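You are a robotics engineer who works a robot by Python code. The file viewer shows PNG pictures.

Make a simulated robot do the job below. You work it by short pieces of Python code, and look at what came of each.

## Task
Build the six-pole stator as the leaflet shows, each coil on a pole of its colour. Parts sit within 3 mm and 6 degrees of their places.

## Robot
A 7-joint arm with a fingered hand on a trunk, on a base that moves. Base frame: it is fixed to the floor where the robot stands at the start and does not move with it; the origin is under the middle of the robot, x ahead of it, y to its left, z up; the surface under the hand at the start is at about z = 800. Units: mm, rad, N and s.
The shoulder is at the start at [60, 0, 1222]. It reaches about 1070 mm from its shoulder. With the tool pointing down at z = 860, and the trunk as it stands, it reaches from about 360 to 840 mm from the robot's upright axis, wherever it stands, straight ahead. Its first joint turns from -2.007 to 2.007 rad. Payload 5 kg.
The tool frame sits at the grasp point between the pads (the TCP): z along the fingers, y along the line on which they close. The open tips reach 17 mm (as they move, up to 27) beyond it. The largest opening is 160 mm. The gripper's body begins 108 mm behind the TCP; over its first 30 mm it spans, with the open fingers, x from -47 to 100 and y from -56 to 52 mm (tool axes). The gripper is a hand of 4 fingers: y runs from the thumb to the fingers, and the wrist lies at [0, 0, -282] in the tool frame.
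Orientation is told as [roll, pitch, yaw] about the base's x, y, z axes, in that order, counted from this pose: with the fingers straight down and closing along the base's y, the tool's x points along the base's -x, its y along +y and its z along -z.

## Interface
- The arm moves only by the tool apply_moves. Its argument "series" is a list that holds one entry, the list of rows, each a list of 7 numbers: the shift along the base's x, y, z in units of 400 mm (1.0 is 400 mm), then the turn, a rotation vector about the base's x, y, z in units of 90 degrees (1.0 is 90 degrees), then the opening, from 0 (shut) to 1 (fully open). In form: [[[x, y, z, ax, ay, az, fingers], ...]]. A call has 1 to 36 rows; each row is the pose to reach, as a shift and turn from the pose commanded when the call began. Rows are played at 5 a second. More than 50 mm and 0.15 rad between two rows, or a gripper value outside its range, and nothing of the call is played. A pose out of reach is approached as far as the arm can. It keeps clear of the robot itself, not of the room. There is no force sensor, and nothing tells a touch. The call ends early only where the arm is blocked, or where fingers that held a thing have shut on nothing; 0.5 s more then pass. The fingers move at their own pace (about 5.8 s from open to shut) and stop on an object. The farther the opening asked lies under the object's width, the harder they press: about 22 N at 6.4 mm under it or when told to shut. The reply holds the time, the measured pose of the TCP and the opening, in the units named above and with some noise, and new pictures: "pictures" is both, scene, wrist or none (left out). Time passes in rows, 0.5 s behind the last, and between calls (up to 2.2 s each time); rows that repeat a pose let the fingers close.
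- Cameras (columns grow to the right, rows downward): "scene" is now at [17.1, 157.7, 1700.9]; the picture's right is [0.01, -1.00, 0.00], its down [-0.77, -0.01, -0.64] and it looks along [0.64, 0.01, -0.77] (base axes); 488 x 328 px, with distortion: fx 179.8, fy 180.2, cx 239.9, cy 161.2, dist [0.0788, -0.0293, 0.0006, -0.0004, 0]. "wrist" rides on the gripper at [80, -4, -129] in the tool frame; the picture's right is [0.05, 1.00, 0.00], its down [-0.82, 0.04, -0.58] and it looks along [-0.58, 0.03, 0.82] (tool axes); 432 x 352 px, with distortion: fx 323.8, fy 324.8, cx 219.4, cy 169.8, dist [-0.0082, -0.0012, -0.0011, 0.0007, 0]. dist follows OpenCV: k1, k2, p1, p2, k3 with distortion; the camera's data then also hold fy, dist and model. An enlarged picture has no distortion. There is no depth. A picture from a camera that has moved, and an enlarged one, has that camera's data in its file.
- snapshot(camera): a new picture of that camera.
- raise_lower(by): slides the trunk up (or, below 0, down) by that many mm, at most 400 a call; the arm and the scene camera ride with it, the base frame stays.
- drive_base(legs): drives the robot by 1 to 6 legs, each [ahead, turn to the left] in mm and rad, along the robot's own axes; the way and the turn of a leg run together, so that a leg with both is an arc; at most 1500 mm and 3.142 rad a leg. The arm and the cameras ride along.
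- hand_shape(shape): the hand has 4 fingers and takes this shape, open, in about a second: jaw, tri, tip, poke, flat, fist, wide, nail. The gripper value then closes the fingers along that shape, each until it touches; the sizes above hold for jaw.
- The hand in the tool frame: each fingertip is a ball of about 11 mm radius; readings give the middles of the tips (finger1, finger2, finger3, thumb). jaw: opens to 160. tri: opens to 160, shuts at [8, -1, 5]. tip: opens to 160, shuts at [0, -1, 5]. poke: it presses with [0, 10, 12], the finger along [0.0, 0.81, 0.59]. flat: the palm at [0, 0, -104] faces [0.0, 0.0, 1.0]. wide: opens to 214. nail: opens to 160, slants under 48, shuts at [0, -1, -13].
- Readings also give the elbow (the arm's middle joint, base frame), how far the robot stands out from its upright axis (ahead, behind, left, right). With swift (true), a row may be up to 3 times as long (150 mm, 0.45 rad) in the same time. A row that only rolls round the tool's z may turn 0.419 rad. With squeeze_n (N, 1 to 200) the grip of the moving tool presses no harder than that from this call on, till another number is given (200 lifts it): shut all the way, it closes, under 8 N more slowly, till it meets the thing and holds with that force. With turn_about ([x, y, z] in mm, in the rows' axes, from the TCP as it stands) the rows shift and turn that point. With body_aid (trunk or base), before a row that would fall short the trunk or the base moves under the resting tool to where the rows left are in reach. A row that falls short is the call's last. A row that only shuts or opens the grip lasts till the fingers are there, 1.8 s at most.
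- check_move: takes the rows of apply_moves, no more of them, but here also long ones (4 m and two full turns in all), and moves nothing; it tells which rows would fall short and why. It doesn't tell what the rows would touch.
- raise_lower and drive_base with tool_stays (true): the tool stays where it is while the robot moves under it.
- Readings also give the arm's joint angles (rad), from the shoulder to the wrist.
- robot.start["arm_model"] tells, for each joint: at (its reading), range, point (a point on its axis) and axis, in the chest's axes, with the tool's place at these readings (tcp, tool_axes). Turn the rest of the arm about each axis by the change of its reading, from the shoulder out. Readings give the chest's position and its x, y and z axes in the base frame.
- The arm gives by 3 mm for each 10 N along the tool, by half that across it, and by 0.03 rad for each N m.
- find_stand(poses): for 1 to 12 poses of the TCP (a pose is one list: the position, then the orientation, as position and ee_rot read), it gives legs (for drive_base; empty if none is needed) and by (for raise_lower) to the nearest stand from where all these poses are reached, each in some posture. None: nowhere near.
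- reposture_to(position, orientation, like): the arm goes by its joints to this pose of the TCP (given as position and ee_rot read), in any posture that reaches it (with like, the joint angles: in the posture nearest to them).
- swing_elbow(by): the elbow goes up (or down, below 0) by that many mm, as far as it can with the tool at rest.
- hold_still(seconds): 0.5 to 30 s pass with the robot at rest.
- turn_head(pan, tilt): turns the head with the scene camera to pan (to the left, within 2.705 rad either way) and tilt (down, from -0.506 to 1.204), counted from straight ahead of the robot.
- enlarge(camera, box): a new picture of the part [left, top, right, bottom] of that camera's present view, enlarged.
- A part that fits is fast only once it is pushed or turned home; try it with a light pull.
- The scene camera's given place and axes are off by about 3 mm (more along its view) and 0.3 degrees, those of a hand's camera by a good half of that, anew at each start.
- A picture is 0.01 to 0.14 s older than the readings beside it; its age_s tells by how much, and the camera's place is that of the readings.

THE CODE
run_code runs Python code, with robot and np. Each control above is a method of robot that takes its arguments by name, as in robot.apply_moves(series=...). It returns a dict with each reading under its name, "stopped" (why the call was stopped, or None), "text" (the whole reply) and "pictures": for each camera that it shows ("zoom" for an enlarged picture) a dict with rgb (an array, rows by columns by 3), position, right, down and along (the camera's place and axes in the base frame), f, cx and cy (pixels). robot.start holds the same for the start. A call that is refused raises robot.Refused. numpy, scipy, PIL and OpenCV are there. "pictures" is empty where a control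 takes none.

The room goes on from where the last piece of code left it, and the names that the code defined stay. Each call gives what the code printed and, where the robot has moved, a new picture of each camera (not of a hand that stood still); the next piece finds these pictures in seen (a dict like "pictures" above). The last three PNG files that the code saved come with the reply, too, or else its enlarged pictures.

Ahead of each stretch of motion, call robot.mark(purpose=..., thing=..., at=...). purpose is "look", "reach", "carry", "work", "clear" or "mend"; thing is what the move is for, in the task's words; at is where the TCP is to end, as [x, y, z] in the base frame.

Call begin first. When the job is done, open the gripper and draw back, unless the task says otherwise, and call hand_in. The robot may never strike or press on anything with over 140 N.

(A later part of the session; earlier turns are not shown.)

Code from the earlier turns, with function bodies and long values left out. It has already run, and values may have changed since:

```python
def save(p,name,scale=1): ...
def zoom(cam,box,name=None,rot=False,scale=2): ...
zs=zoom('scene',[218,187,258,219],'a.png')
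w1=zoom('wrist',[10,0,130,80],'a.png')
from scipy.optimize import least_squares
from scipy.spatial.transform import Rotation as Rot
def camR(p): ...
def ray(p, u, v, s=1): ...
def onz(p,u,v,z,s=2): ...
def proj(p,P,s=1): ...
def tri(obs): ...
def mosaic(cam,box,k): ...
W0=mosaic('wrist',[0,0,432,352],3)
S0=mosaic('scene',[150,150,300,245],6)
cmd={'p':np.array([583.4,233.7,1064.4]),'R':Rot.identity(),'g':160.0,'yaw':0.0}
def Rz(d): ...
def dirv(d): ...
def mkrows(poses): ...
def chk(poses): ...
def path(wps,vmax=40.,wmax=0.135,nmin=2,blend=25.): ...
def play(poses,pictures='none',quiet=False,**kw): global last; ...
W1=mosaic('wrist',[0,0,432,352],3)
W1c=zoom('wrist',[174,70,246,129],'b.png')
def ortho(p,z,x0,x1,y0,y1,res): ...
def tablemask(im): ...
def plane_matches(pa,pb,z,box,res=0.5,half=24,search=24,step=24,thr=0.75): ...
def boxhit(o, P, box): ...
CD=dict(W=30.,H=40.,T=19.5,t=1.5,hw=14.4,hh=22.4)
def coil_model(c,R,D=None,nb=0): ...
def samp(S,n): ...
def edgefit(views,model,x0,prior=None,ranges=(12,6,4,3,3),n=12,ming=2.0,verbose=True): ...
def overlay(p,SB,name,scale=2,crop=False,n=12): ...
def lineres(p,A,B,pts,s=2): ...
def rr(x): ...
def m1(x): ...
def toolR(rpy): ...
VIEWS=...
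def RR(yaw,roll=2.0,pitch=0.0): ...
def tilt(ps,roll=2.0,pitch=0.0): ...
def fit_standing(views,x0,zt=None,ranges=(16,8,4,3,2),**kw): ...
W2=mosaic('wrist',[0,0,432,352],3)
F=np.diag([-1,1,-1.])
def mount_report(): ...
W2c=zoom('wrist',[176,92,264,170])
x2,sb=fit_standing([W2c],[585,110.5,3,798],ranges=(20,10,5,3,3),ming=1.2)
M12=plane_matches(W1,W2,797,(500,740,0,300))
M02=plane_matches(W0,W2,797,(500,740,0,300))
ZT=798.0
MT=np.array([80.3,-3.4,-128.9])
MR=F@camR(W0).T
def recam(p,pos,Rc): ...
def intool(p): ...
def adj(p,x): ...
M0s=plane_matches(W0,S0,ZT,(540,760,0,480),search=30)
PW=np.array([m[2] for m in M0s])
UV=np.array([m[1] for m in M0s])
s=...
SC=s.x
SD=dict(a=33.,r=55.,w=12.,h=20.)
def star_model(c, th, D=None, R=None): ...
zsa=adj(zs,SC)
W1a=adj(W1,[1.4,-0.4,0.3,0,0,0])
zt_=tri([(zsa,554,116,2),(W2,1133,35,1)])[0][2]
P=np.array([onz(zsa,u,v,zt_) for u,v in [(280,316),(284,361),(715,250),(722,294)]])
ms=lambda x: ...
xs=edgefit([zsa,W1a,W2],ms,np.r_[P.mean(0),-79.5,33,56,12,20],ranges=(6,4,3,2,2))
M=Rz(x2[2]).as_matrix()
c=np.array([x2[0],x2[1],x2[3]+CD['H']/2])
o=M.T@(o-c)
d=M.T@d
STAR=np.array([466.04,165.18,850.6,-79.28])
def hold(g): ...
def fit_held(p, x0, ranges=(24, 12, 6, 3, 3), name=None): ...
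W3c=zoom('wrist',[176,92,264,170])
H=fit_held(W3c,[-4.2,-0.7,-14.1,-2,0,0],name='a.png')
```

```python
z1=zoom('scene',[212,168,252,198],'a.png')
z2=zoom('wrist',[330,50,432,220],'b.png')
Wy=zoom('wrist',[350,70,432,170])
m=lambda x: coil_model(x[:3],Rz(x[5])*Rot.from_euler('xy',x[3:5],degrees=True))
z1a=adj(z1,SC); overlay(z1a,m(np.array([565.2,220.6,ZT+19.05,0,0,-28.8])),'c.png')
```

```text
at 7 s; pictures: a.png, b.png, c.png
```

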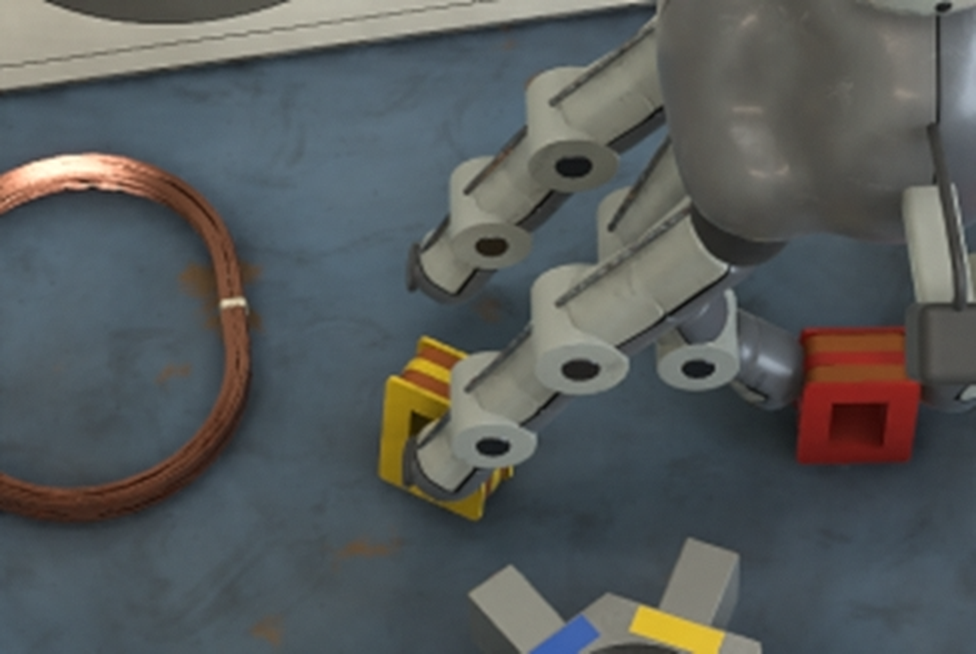

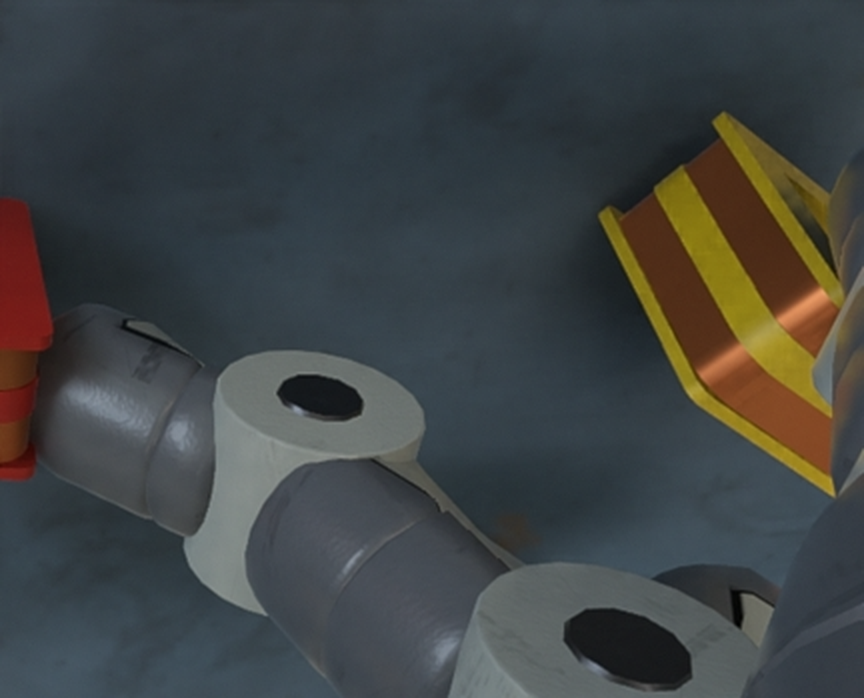

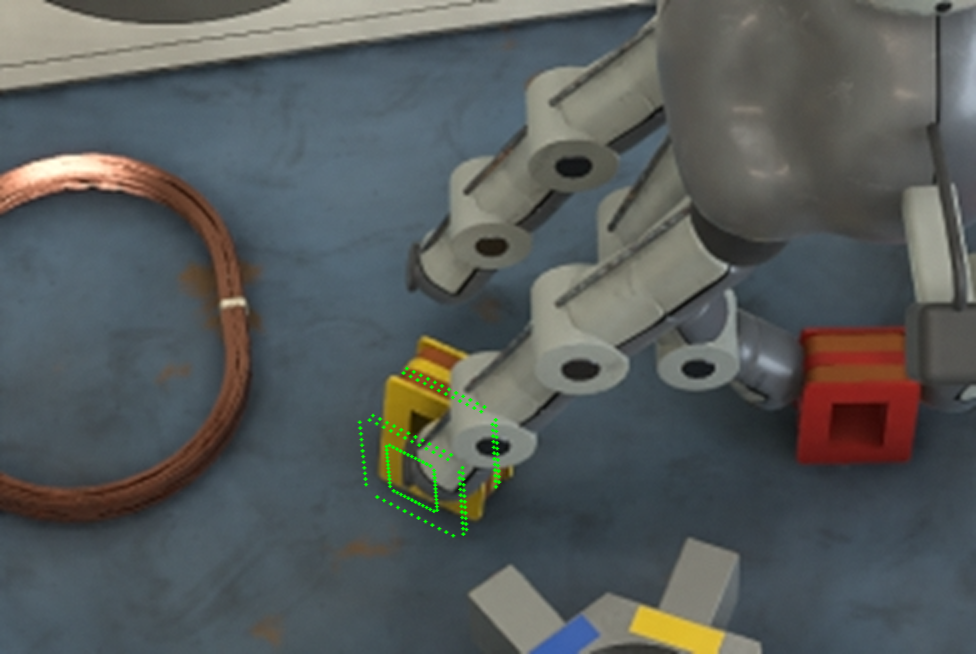

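```python
# corners picked in the two pictures
def rr(x):
    M=(Rz(x[5])*Rot.from_euler('xy',x[3:5],degrees=True)).as_matrix(); f=lambda *v:M@np.array(v)+x[:3]
    W,H_,T=14.5,18.5,9.05
    return np.r_[(proj(z1a,[f(-T,W,-H_),f(-T,-W,-H_),f(-T,W,H_),f(T,W,H_)],2)-[(381,479),(479,520),(386,383),(421,338)]).ravel(),(proj(z2,[f(-T,-W,-H_),f(T,-W,-H_),f(T,-W,H_)],2)-[(724,112),(599,214),(692,400)]).ravel()]
s=least_squares(rr,[572,214,819,0,15,-25]); print(s.x,np.abs(s.fun).max())
print('spare tip',np.array(last['position'])+toolR(last['ee_rot'])@last['fingertips'][0])
```

```text
[571.788 215.796 817.535  -0.571  12.249 -25.627] 1.5192870228749484
spare tip [552.08  222.167 840.658]
at 7 s; pictures: none, as the robot has not moved
```

```python
def insert_pose(H,k,gap,flip=False,star=None):
    st=STAR if star is None else star
    th=st[3]+60*k; Rh=Rot.from_euler('xyz',H[3:],degrees=True)
    R=Rz(th+(180 if flip else 0))*Rh.inv()
    c=st[:3]+dirv(th)*(SD['r']+gap+CD['T']/2)-[0,0,SD['h']/2]
    return c-R.apply(H[:3]),R
p,R=insert_pose(H,0,7); e=R.as_euler('xyz',degrees=True); print(p,e)
robot.mark(purpose='carry',thing='red coil',at=[float(v) for v in insert_pose(H,0,-21.8)[0]])
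p0=cmd['p'].copy(); c0=dict(cmd)
pre=[(p0+np.array([-0.8,0.4,1])*s,cmd['R'],22) for s in (2,5,9)]
cmd['p']=pre[-1][0]
ps=tilt(path([(cmd['p']+[-6,-2,30],3,22),(p+dirv(-79)*8+[0,0,16],e[2]+6,22),(p,e[2],22)],vmax=35),e[0],e[1])
cmd.update(c0); print(len(ps))
r=play(pre+ps)
W4=mosaic('wrist',[0,0,432,352],3); save(W4,'a.png'); VIEWS.append(dict(p=W4,rd=last,cmd=(cmd['p'].copy(),cmd['R'])))
z=zoom('scene',[205,165,285,225],'c.png')
```

```text
[481.175  90.149 852.82 ] [  0.695   1.052 -78.982]
14
stopped None t 10.8 cmd [481.175  90.149 852.82 ] -78.98 | pos [480.7, 90.1, 852.3] rot [  0.802   0.859 -78.896] gap 30.0 
 tips [[30.2, 95.3, 4.7], [0.4, 21.7, 4.8], [-29.6, 94.3, 4.3], [-0.4, -26.2, 2.7]] q [-0.407, 0.693, -0.229, 2.164, 0.424, 0.375, -0.552]
at 11 s; pictures: scene, wrist, a.png, c.png
```

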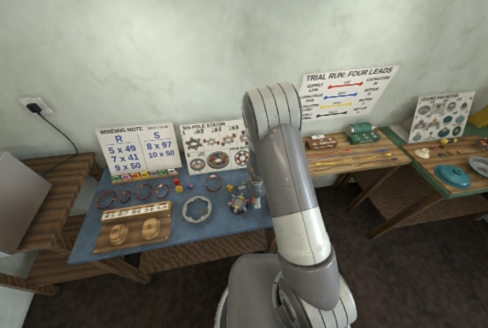

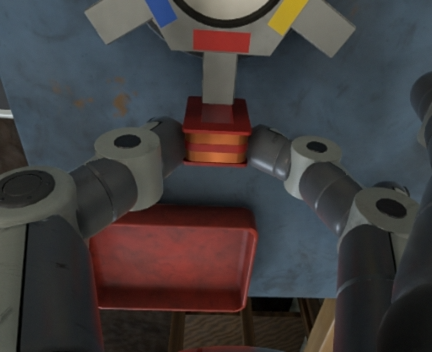

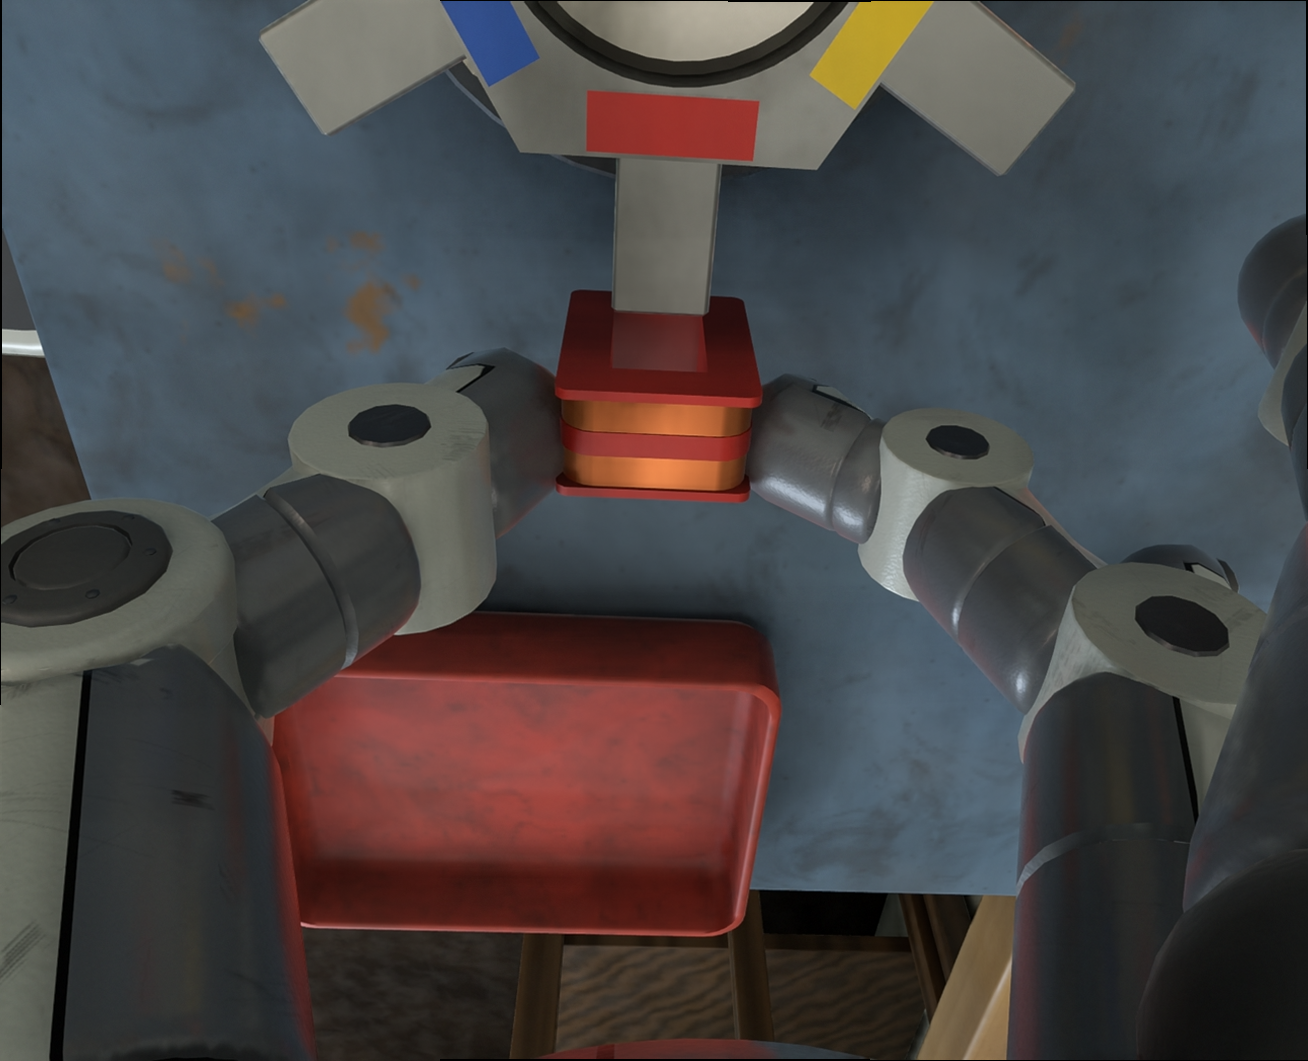

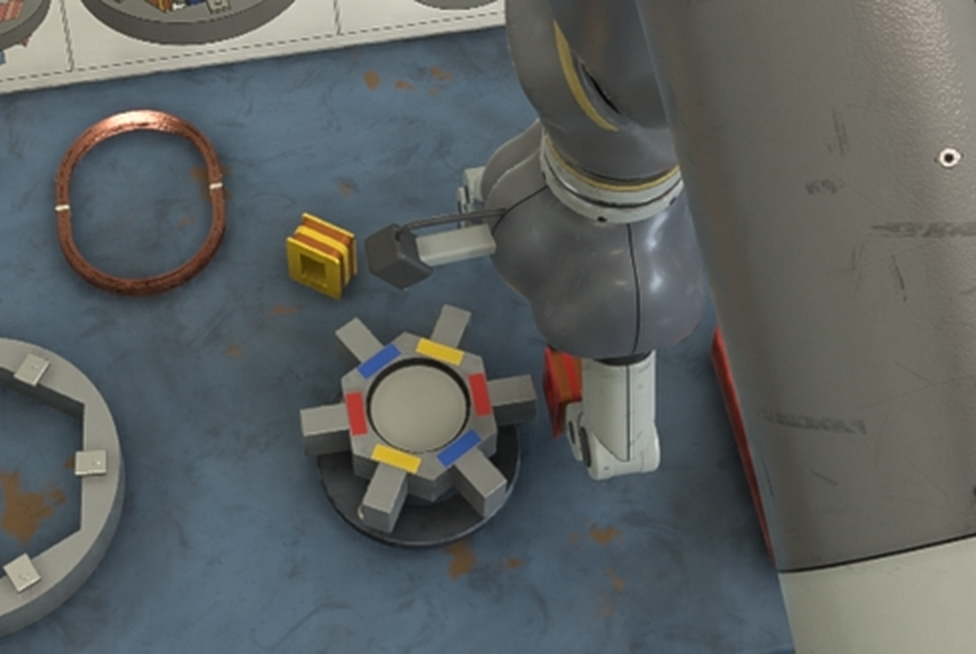

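```python
W4h=mosaic('wrist',[80,0,360,170],5); save(W4h,'a.png'); print(W4h['n'],W4h['rgb'].shape)
S4=zoom('scene',[222,186,266,218],'b.png')
mount_report()
```

```text
12 (849, 1405, 3)
[  79.9   -2.9 -129.7] [0. 0. 0.] [  80.2   -3.  -130. ] [0. 0. 0.]
[  81.699   -2.652 -128.137] [ 0.039  0.067 -0.014] [  80.722   -2.084 -127.3  ] [ 0.039  0.182 -0.02 ]
[  80.2     -4.317 -128.322] [ 0.046 -0.06  -0.033] [  78.468   -4.319 -128.629] [ 0.098  0.225 -0.002]
[  81.019   -2.23  -130.043] [ 0.063 -0.041  0.147] [  81.482   -3.076 -129.253] [-0.043 -0.232  0.059]
at 11 s; pictures: a.png, b.png
```

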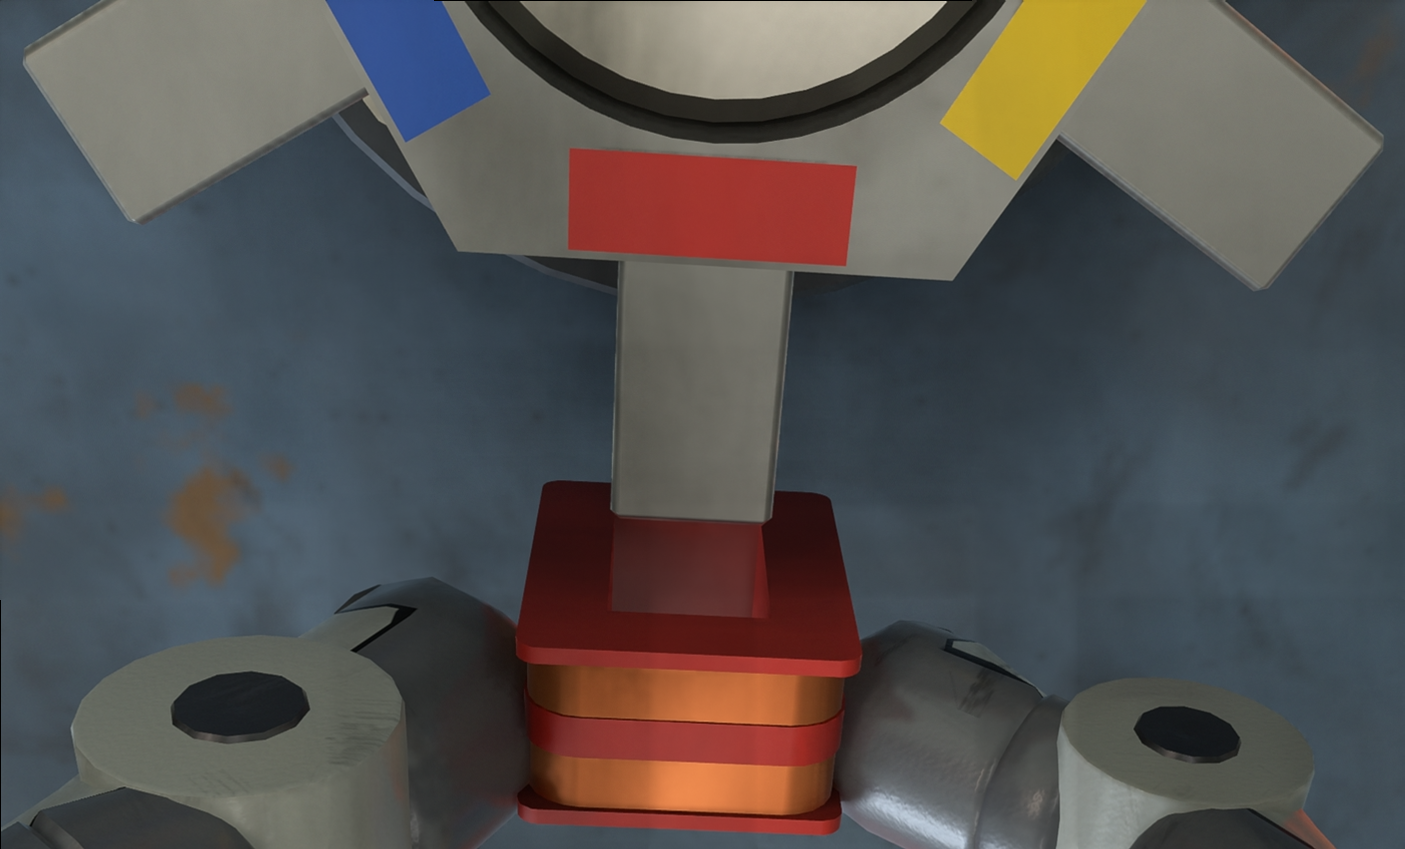

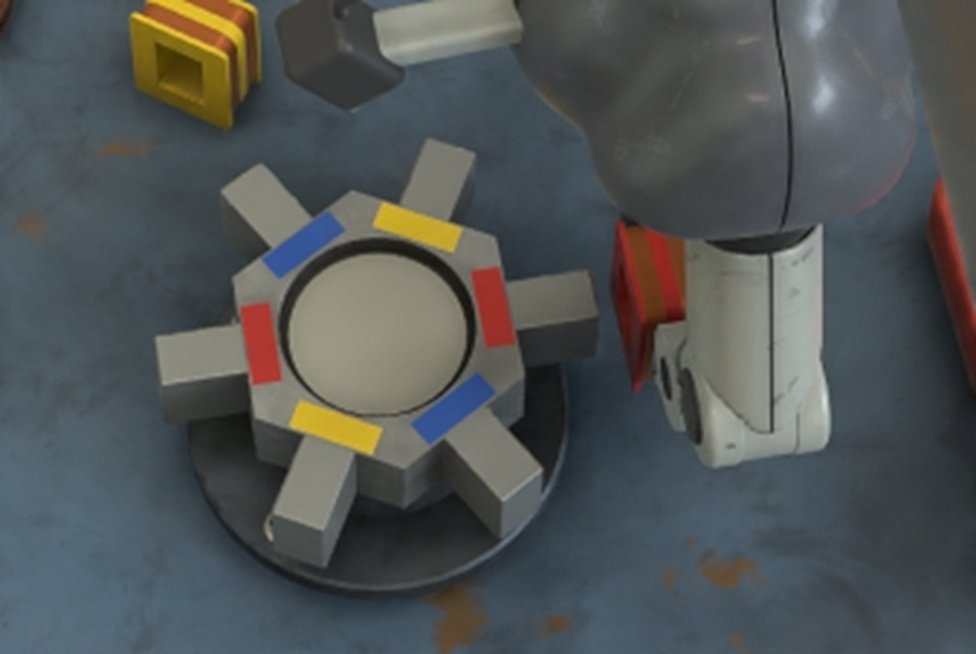

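```python
print([ (Rz(-STAR[3]).apply(onz(W4h,u,v,850.6,1)-STAR[:3])) for u,v in [(570,148),(857,166),(846,266),(568,249),(458,251),(953,280)]])
SD.update(p0=26.,p1=33.7,pw=11.); KEYS=('a','r','w','h','p0','p1','pw')
def star_model(c,th,D=None,R=None,ch=0.4):
    D=D or SD; a,r,w,h,p0,p1,pw=[D[k] for k in KEYS]; S=[];B=[]; e=0.02; k=a*np.tan(np.pi/6)
    for i in range(6):
        M=Rz(th+60*i).as_matrix()
        if R is not None: M=R.as_matrix()@M
        L=[]
        for z,zz in ((0,-ch),(-h,-h+ch)):
            L.append([[r,-w/2+.8,zz],[r,w/2-.8,zz]])
            for s in(-1,1):
                L.append([[a+1,s*w/2,zz],[r-.8,s*w/2,zz]]); L.append([[a,s*(pw+.5),z],[a,s*(k-.5),z]])
        for s in(-1,1):
            L.append([[r-.15,s*(w/2-.15),-.8],[r-.15,s*(w/2-.15),-h+.8]]); L.append([[p0+.4,s*pw,0],[p1-.4,s*pw,0]])
        for q in(p0,p1): L.append([[q,-pw+.5,0],[q,pw-.5,0]])
        S+=list(np.array(L)@M.T+c)
        B.append((M,c+M@[r/2,0,-h/2],np.array([r/2-.3,w/2-.3,h/2-.3]))); B.append((M,c+M@[a/2,0,-h/2],np.array([a/2,k,h/2])-e))
    return np.array(S),B
def both(*ms): return np.concatenate([m[0] for m in ms]),sum([m[1] for m in ms],[])
def tool_from_cam(p):
    Rt=camR(p).T@MR.T; return np.array(p['position'])-Rt@MT,Rot.from_matrix(Rt@F)
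E=lambda v:Rot.from_euler('xyz',v,degrees=True)
pt,Rt=tool_from_cam(W4h); c0=np.r_[pt+Rt.apply(H[:3]),(Rt*E(H[3:])).as_euler('xyz',degrees=True)]
st=edgefit([W4h],lambda x:star_model(x[:3],x[3]),STAR,ranges=(30,16,8)); print(st)
xs=edgefit([W4h],lambda x:star_model(np.r_[x[:2],st[2]],x[2],dict(zip(KEYS,x[3:]))),np.r_[st[:2],st[3],[SD[k] for k in KEYS]],ranges=(8,5,3,3),prior=[9,9,9,3,3,3,.1,3,3,3]); print(xs)
SD.update(dict(zip(KEYS,xs[3:]))); st=np.r_[xs[:2],st[2],xs[2]]
cc=edgefit([W4h],lambda x:both(coil_model(x[:3],E(x[3:])),star_model(st[:3],st[3])),c0,ranges=(8,4,3,3),ming=1.2); print(c0,cc)
def rel(cc,st,k,flip=False):
    th=st[3]+60*k; Rr=Rz(-th)*E(cc[3:])*Rz(180 if flip else 0)
    face=Rz(-th).apply(cc[:3]-st[:3])+Rr.apply([-CD['T']/2,0,0])-[SD['r'],0,-SD['h']/2]
    return face,Rr.as_euler('xyz',degrees=True)
print('mouth rel to pole tip',rel(cc,st,0))
sb=both(coil_model(cc[:3],E(cc[3:])),star_model(st[:3],st[3])); overlay(W4h,sb,'a.png',1)
S4a=adj(S4,SC)
ss=edgefit([S4a],lambda x:star_model(np.r_[x[:2],st[2]],x[2]),[st[0],st[1],st[3]],ranges=(6,3,2,2)); print('star in scene',ss)
S4b=adj(S4a,[st[0]-ss[0],st[1]-ss[1],0,0,0,0]); overlay(S4b,sb,'b.png',4,True,n=5)
```

```text
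[array([ 23.995, -10.72 ,   0.   ]), array([24.121, 11.44 ,  0.   ]), array([31.659, 11.394,  0.   ]), array([ 31.504, -10.799,   0.   ]), array([ 32.113, -19.5  ,   0.   ]), array([32.301, 20.119,  0.   ])]
fit: n [253] median res px 1.3
[466.02  167.315 851.023 -79.599]
fit: n [254] median res px 0.13
[466.059 167.298 -79.586  34.192  55.753  14.115  21.6    26.027  33.546  11.053]
fit: n [380] median res px 0.17
[479.666  95.035 840.479   0.043  -0.231 -79.342] [479.82   94.676 840.072   0.138  -0.693 -79.296]
mouth rel to pole tip (array([ 9.111,  0.362, -0.26 ]), array([ 0.138, -0.693,  0.29 ]))
fit: n [897] median res px 0.32
star in scene [465.885 165.387 -79.247]
at 11 s; pictures: a.png, b.png
```

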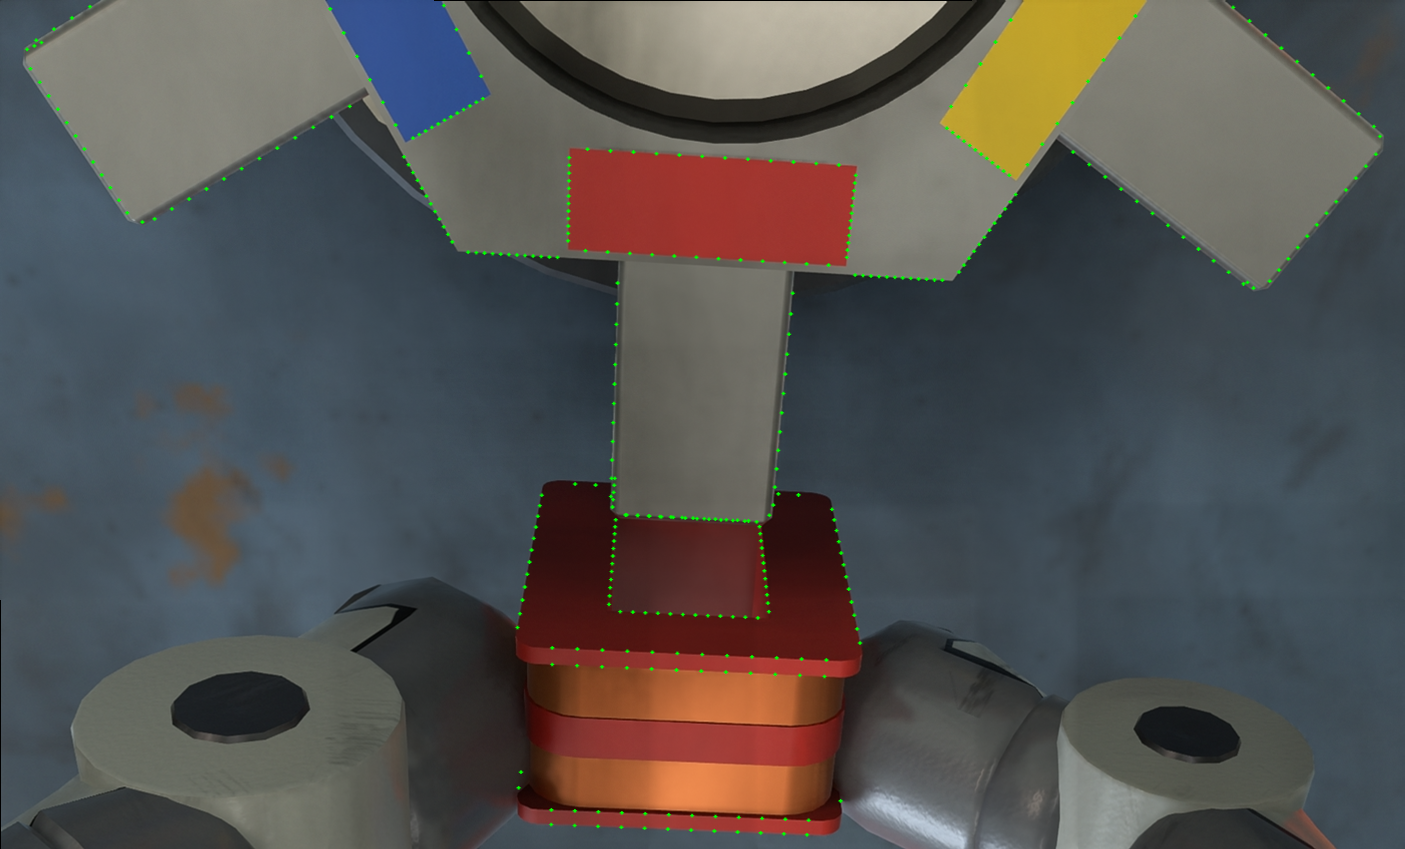

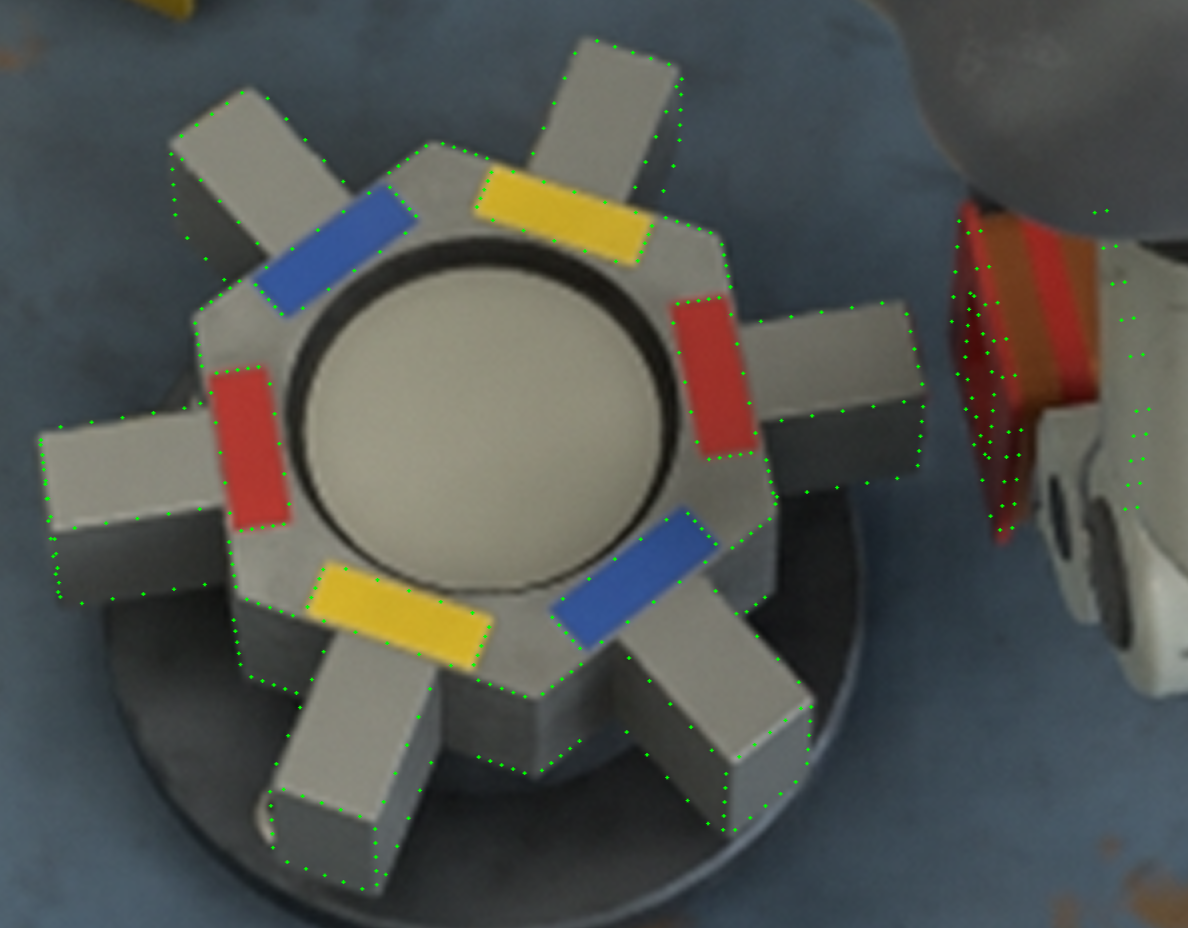

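```python
CD.update(W=30.,H=38.,T=18.,t=1.6,hw=14.5,hh=22.5)
DK=('H','T','t','hw','hh')
for nm,p,x0 in(('W1c',W1c,[581.5,110.7,818.3,0,0,3]),('W2c',W2c,[583.2,109.4,818,0,0,3]),('w1',w1,[583,111.3,820.5,0,0,3])):
    m=lambda x: coil_model(x[:3],Rz(x[3]),dict(CD,**dict(zip(DK,x[4:]))))
    print(nm,edgefit([p],m,np.r_[x0[:3],x0[5],[CD[k] for k in DK]],ranges=(6,4,3,3),ming=1.0,n=24))
SD.update(a=34,r=55.5,w=14,h=22,p0=25.9,p1=33.4,pw=11)
m=lambda x:star_model(x[:3],x[3],dict(SD,**dict(zip(('r','w','p0','p1','pw'),x[6:]))),R=E([x[4],x[5],0]))
xs=edgefit([W4h],m,np.r_[st+[0,0,.8,0],0,0,55.5,14,25.9,33.4,11],ranges=(5,3,3,2),n=24); print(xs)
for p in (S4a,zsa):
    m=lambda x:star_model(x[:3],x[3],dict(SD,**dict(zip(('r','w','h','pw'),x[4:]))))
    print(edgefit([p],m,np.r_[ss[:2],851,ss[2],55.5,14,22,11],ranges=(3,2,2),n=12))
```

```text
fit: n [274] median res px 0.21
W1c [581.497 110.74  818.298   3.006  37.828  17.969   1.567  14.546  22.559]
fit: n [272] median res px 0.11
W2c [583.215 109.45  818.097   3.017  37.685  17.971   1.557  14.629  22.44 ]
fit: n [331] median res px 0.15
w1 [583.045 111.121 819.937   2.962  37.663  18.039   1.617  14.508  22.728]
fit: n [536] median res px 0.21
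[466.111 167.34  852.199 -79.686   0.436   0.836  55.55   14.066  25.868  33.352  10.994]
fit: n [901] median res px 0.18
[462.366 165.28  857.884 -79.265  55.647  13.677  22.317  10.905]
fit: n [906] median res px 0.17
[462.44  165.139 857.902 -79.3    55.663  13.67   22.273  10.915]
at 11 s; pictures: none, as the robot has not moved
```

```python
CD.update(W=30.,H=37.85,T=18.,t=1.58,hw=14.55,hh=22.55); SD.update(a=34,r=55.55,w=14.03,h=22,p0=25.87,p1=33.36,pw=11)
st=edgefit([W4h],lambda x:star_model(x[:3],x[3]),xs[:4],ranges=(6,4,3,2),n=24); print(st)
W4h['occ']=star_model(st[:3],st[3])[1]
cc=edgefit([W4h],lambda x:coil_model(x[:3],E(x[3:])),cc+[0,.5,.8,0,0,0],ranges=(6,4,3,2),ming=1.0,n=24); print(cc, rel(cc,st,0)); W4h['occ']=[]
def scene_check(S,cc,st,k,name=None):
    Sa=adj(S,SC); D=dict(SD,w=13.7,h=22.3,r=55.65)
    ss=edgefit([Sa],lambda x:star_model(x[:3],x[3],D),[462.4,165.2,857.9,-79.28],ranges=(3,2,2))
    T=Rz(ss[3]-st[3]); c=ss[:3]+T.apply(cc[:3]-st[:3]); Rc=T*E(cc[3:]); th=ss[3]+60*k
    m=lambda x:coil_model(c+Rz(th).apply([x[0],x[1],0]),Rc)
    d=edgefit([Sa],m,[0,0],ranges=(2,1.5,1.5),n=16); print('scene: star',ss,'coil offset radial,tangential',d)
    if name: overlay(Sa,m([0,0]),name,8,True,n=4)
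scene_check(S4,cc,st,0,'a.png')
```

```text
fit: n [497] median res px 0.17
[466.054 167.293 851.703 -79.602]
fit: n [246] median res px 0.33
[479.709  95.123 840.973   0.169  -0.714 -79.279] (array([8.899, 0.355, 0.158]), array([ 0.169, -0.714,  0.322]))
fit: n [902] median res px 0.18
fit: n [138] median res px 0.27
scene: star [462.443 165.286 857.722 -79.265] coil offset radial,tangential [-0.144 -0.118]
at 11 s; pictures: a.png
```

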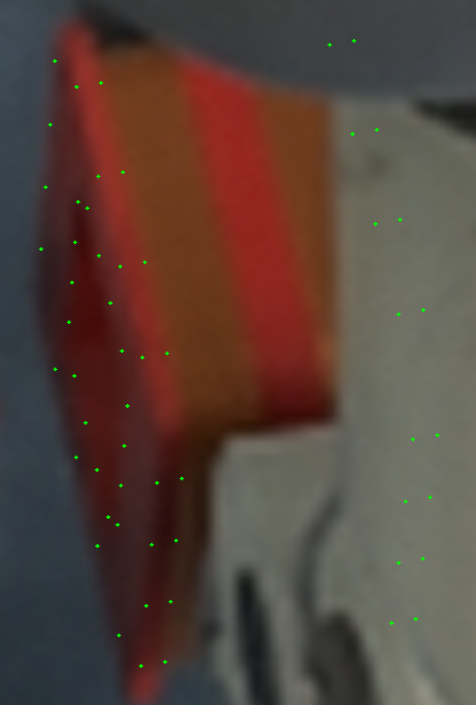

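```python
def corrected(W,cc,st,k,gap,flip=False,dz=0.,dt=0.,rot=1.0):
    th=st[3]+60*k; pt,Rt=tool_from_cam(W)
    Rd=Rz(th+(180 if flip else 0)); dR=Rot.from_rotvec((Rd*E(cc[3:]).inv()).as_rotvec()*rot)
    mouth=cc[:3]+E(cc[3:]).apply([CD['T']/2*(1 if flip else -1),0,0])
    goal=st[:3]+Rz(th).apply([SD['r']+gap,dt,-SD['h']/2+dz])
    pn=goal+dR.apply(pt-mouth)
    return cmd['p']+(pn-pt),dR*cmd['R']
def line(p,R,n,g=None,ease=True):
    g=cmd['g'] if g is None else g; rv=(R*cmd['R'].inv()).as_rotvec()
    ts=np.arange(1,n+1)/n
    if ease and n>2: ts=0.5*ts+0.5*(1-np.cos(np.pi*ts))/2
    return [(cmd['p']+(np.array(p)-cmd['p'])*t,Rot.from_rotvec(rv*t)*cmd['R'],g) for t in ts]
def measure(k,flip=False,box=[80,0,360,170],name='a.png',Hguess=None,others=(),big=True):
    global W,cc,st,H
    W=mosaic('wrist',box,5); pt,Rt=tool_from_cam(W); Hh=H if Hguess is None else Hguess
    c0=np.r_[pt+Rt.apply(Hh[:3]),(Rt*E(Hh[3:])).as_euler('xyz',degrees=True)]
    oc=sum([coil_model(STAR[:3]+dirv(STAR[3]+60*j)*43.2-[0,0,11],Rz(STAR[3]+60*j),dict(CD,W=33,H=41,T=21))[1] for j in others],[])
    W['occ']=coil_model(c0[:3],E(c0[3:]))[1]+oc
    s2=edgefit([W],lambda x:star_model(np.r_[x,STAR[2]],STAR[3]),STAR[:2],ranges=(40,30,16),verbose=False)
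    st=edgefit([W],lambda x:star_model(x[:3],x[3]),np.r_[s2,STAR[2:]],ranges=(12,6,4,3,2),n=24)
    W['occ']=star_model(st[:3],st[3],dict(SD,r=56.2,w=15,h=22.6))[1]+oc
    c3=edgefit([W],lambda x:coil_model(x,E(c0[3:])),c0[:3],ranges=(16,8),ming=1.2,verbose=False)
    cc=edgefit([W],lambda x:coil_model(x[:3],E(x[3:])),np.r_[c3,c0[3:]],ranges=(8,5,3,2),ming=1.0,n=24); W['occ']=oc
    H=np.r_[Rt.inv().apply(cc[:3]-pt),(Rt.inv()*E(cc[3:])).as_euler('xyz',degrees=True)]
    print('star',st,'held',H,'\nREL gap,tang,z / roll,pitch,yaw',*rel(cc,st,k,flip))
    overlay(W,both(coil_model(cc[:3],E(cc[3:])),star_model(st[:3],st[3])),name,1,n=6)
    VIEWS.append(dict(p={k_:v for k_,v in W.items() if k_!='_g'},rd=last,cmd=(cmd['p'].copy(),cmd['R']),st=st.copy(),cc=cc.copy()))
pt,Rt=tool_from_cam(W4h); H=np.r_[Rt.inv().apply(cc[:3]-pt),(Rt.inv()*E(cc[3:])).as_euler('xyz',degrees=True)]; print(H)
STAR=np.array([466.05,166.5,851.5,-79.4])
p,R=corrected(W4h,cc,st,0,1.3,dz=-0.1,rot=0.7)
r=play(line(p,R,3)); measure(0)
```

```text
[ -4.337  -0.984 -12.597  -0.565  -1.537  -0.216]
stopped None t 11.9 cmd [479.448  97.443 852.442] -79.21 | pos [481.2, 97.3, 854.3] rot [  0.917   1.318 -78.782] gap 30.0 
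 tips [[30.2, 95.3, 4.7], [0.4, 21.7, 4.8], [-29.6, 94.3, 4.3], [-0.4, -26.2, 2.7]] q [-0.41, 0.689, -0.218, 2.166, 0.431, 0.372, -0.546]
fit: n [615] median res px 0.23
fit: n [187] median res px 0.12
star [465.251 165.832 851.423 -79.337] held [ -4.489  -0.993 -12.594  -0.64   -1.085  -0.286] 
REL gap,tang,z / roll,pitch,yaw [0.748 0.28  0.302] [0.181 0.293 0.157]
at 12 s; pictures: scene, wrist, a.png
```

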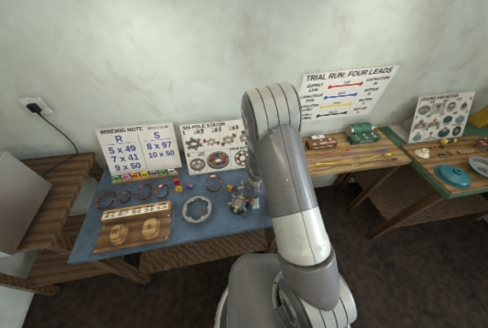

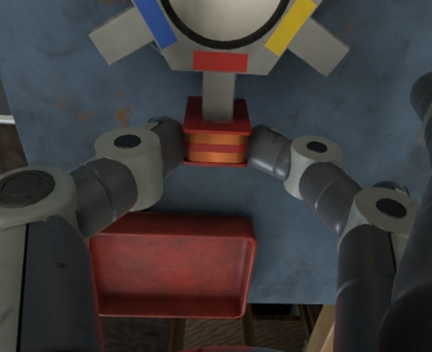

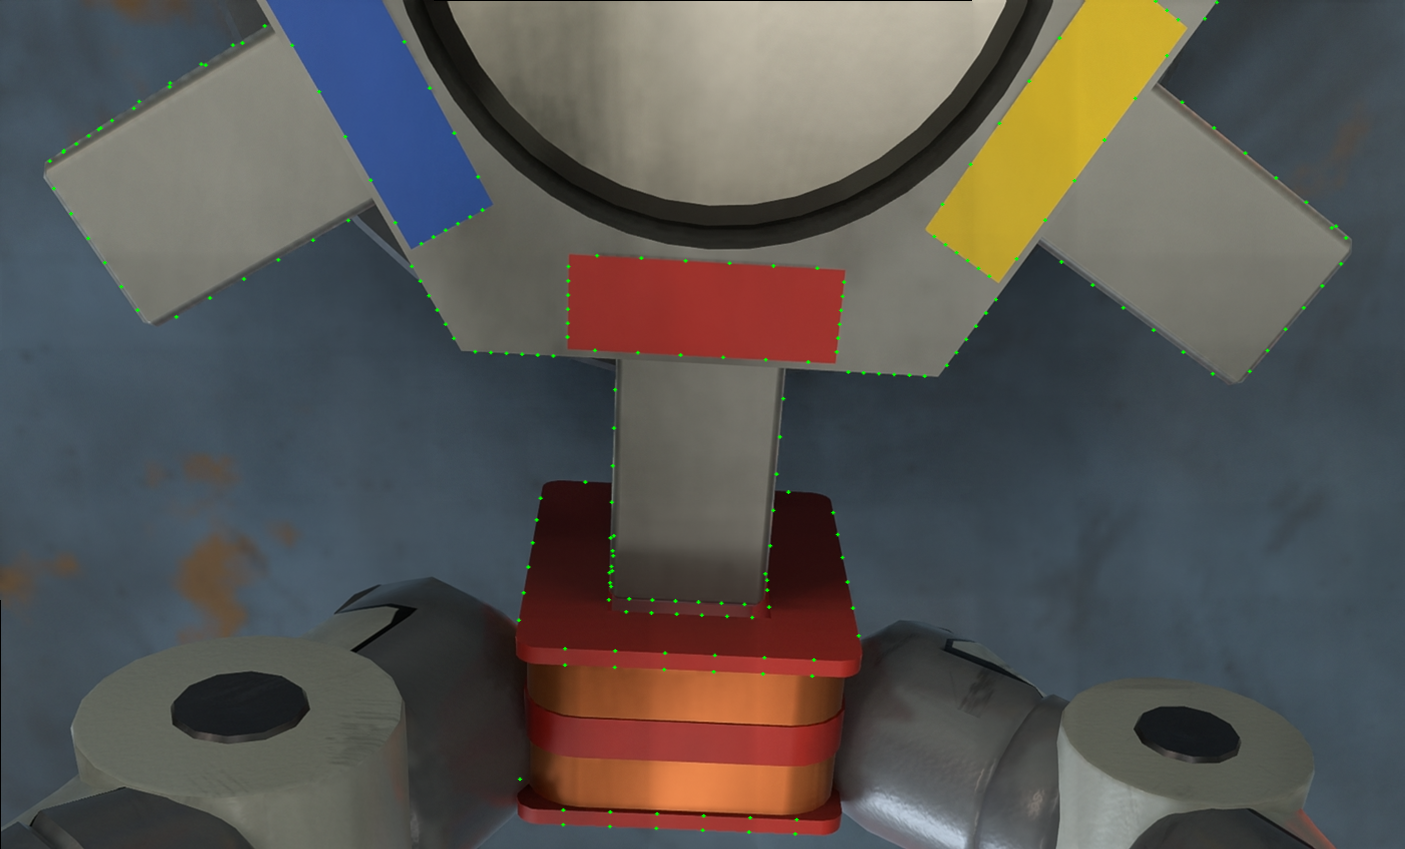

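```python
ps=[(*corrected(W,cc,st,0,g,rot=0.5),22) for g in (0.5,-0.3,-1.8)]
r=play(ps); measure(0)
```

```text
stopped None t 12.8 cmd [478.697  99.925 852.173] -79.29 | pos [480.0, 100.3, 851.8] rot [  0.401   1.318 -79.469] gap 30.0 
 tips [[30.2, 95.3, 4.7], [0.4, 21.7, 4.8], [-29.6, 94.3, 4.3], [-0.4, -26.2, 2.7]] q [-0.421, 0.695, -0.223, 2.161, 0.429, 0.386, -0.534]
fit: n [647] median res px 0.2
fit: n [200] median res px 0.15
star [463.971 166.411 852.317 -79.371] held [ -4.515  -0.935 -12.552  -0.476  -0.769  -0.37 ] 
REL gap,tang,z / roll,pitch,yaw [-1.861 -0.404 -0.237] [-0.225  0.607 -0.488]
at 13 s; pictures: scene, wrist, a.png
```

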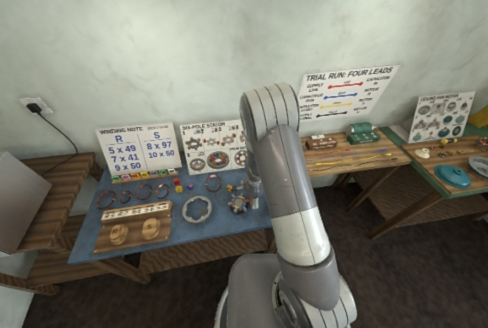

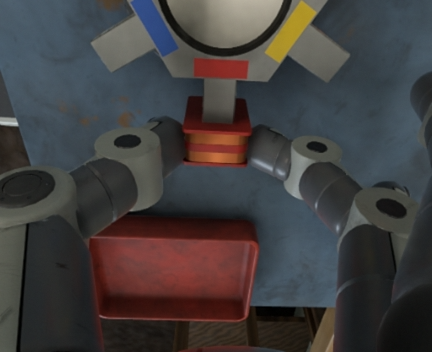

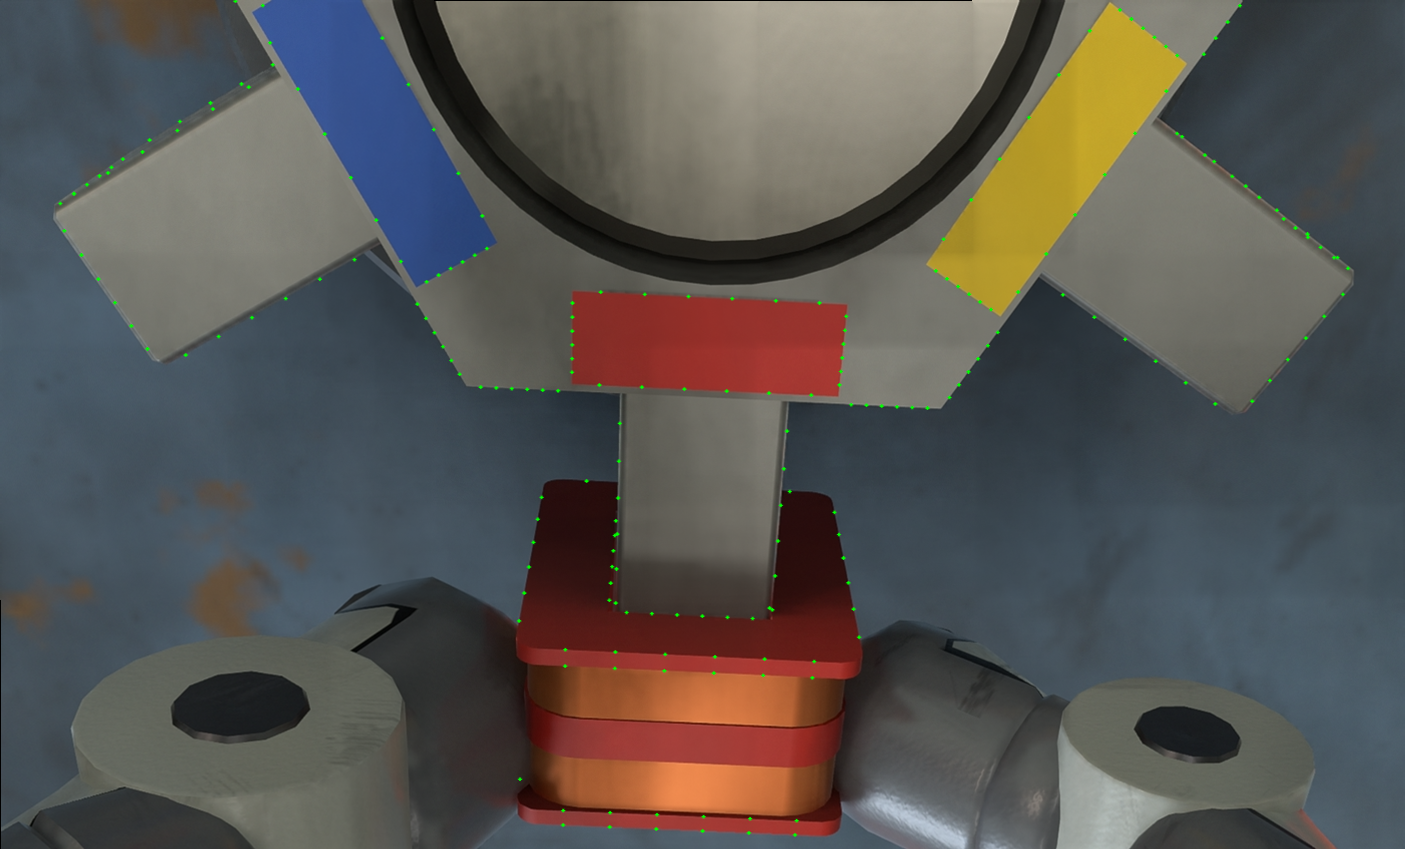

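```python
p,R=corrected(W,cc,st,0,-22.4,rot=0.5,dt=-0.15,dz=-0.05)
robot.mark(purpose='work',thing='red coil',at=[float(v) for v in p])
r=play(line(p,R,7)); measure(0)
```

```text
stopped None t 14.6 cmd [475.179 120.233 852.434] -79.05 | pos [476.2, 119.8, 853.5] rot [  0.458   1.318 -78.896] gap 29.9 
 tips [[30.2, 95.3, 4.7], [0.4, 21.7, 4.8], [-29.6, 94.3, 4.3], [0.2, -24.9, 2.8]] q [-0.475, 0.696, -0.229, 2.155, 0.428, 0.389, -0.494]
fit: n [754] median res px 0.27
fit: n [134] median res px 0.12
star [463.858 167.083 851.376 -79.348] held [ -4.309  -1.034 -12.522  -0.914  -1.449  -0.472] 
REL gap,tang,z / roll,pitch,yaw [-21.746  -0.096   0.031] [-0.665 -0.082 -0.178]
at 15 s; pictures: scene, wrist, a.png
```

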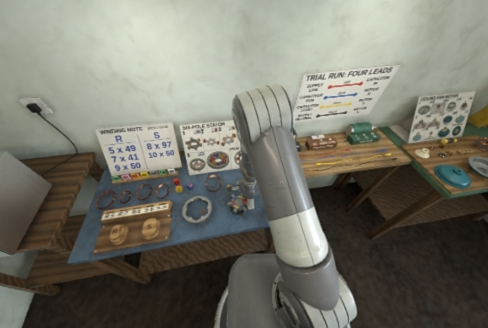

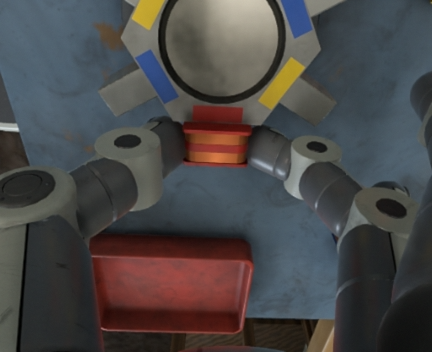

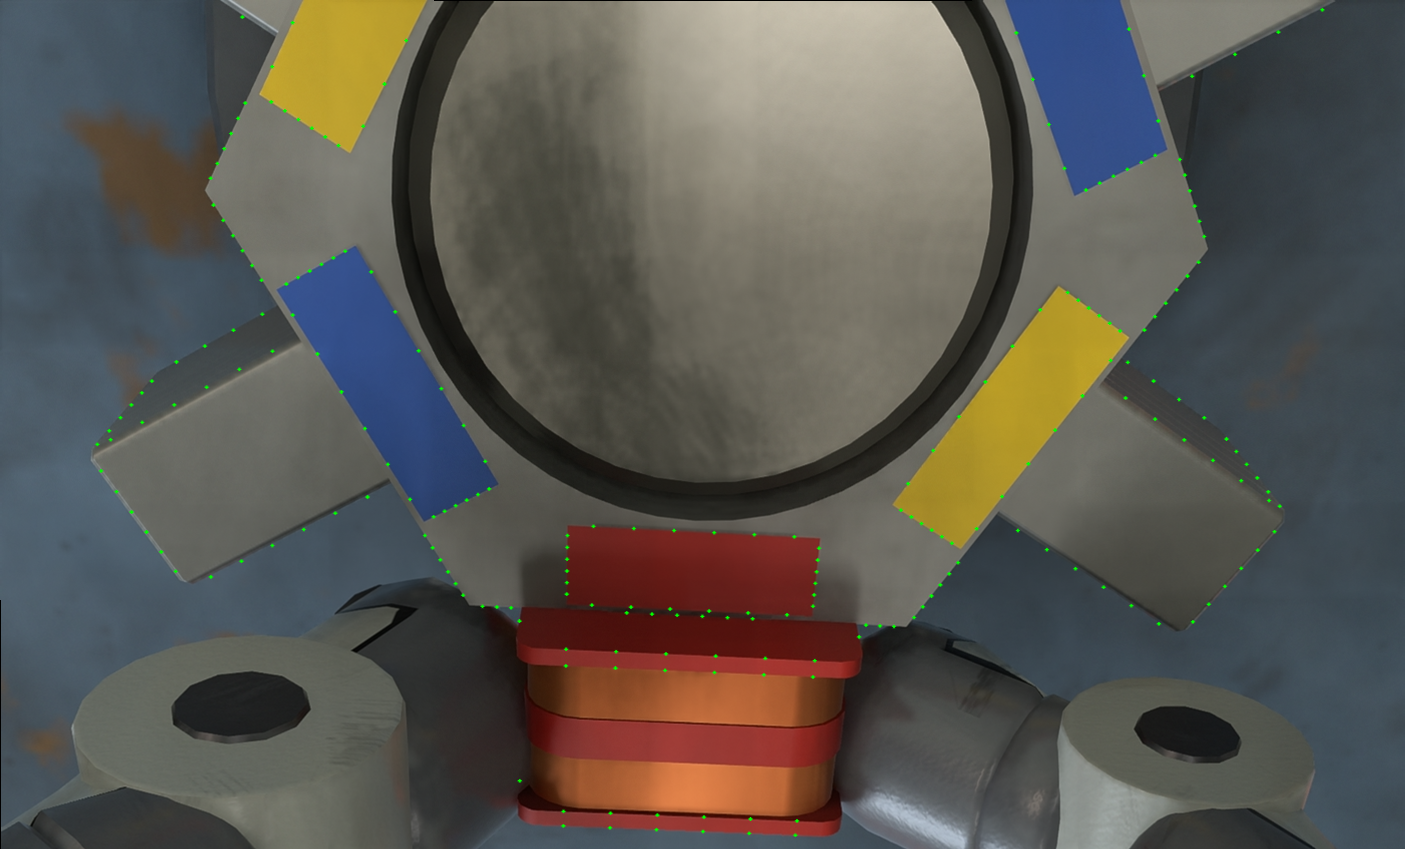

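```python
home=(cmd['p'].copy(),cmd['R'])
r=play(line(cmd['p']+dirv(st[3])*2.2,cmd['R'],2)); measure(0)
```

```text
stopped None t 15.3 cmd [475.586 118.071 852.434] -79.05 | pos [476.2, 119.8, 852.9] rot [  0.458   1.318 -78.896] gap 29.9 
 tips [[30.2, 95.3, 4.7], [0.4, 21.7, 4.8], [-29.6, 94.3, 4.3], [0.2, -24.9, 2.8]] q [-0.468, 0.696, -0.225, 2.155, 0.428, 0.387, -0.497]
fit: n [775] median res px 0.21
fit: n [138] median res px 0.12
star [466.049 166.163 850.131 -79.239] held [ -4.404  -0.991 -12.608  -0.852  -1.449  -0.392] 
REL gap,tang,z / roll,pitch,yaw [-20.795  -0.142  -0.213] [-0.573 -0.167 -0.05 ]
at 15 s; pictures: scene, wrist, a.png
```

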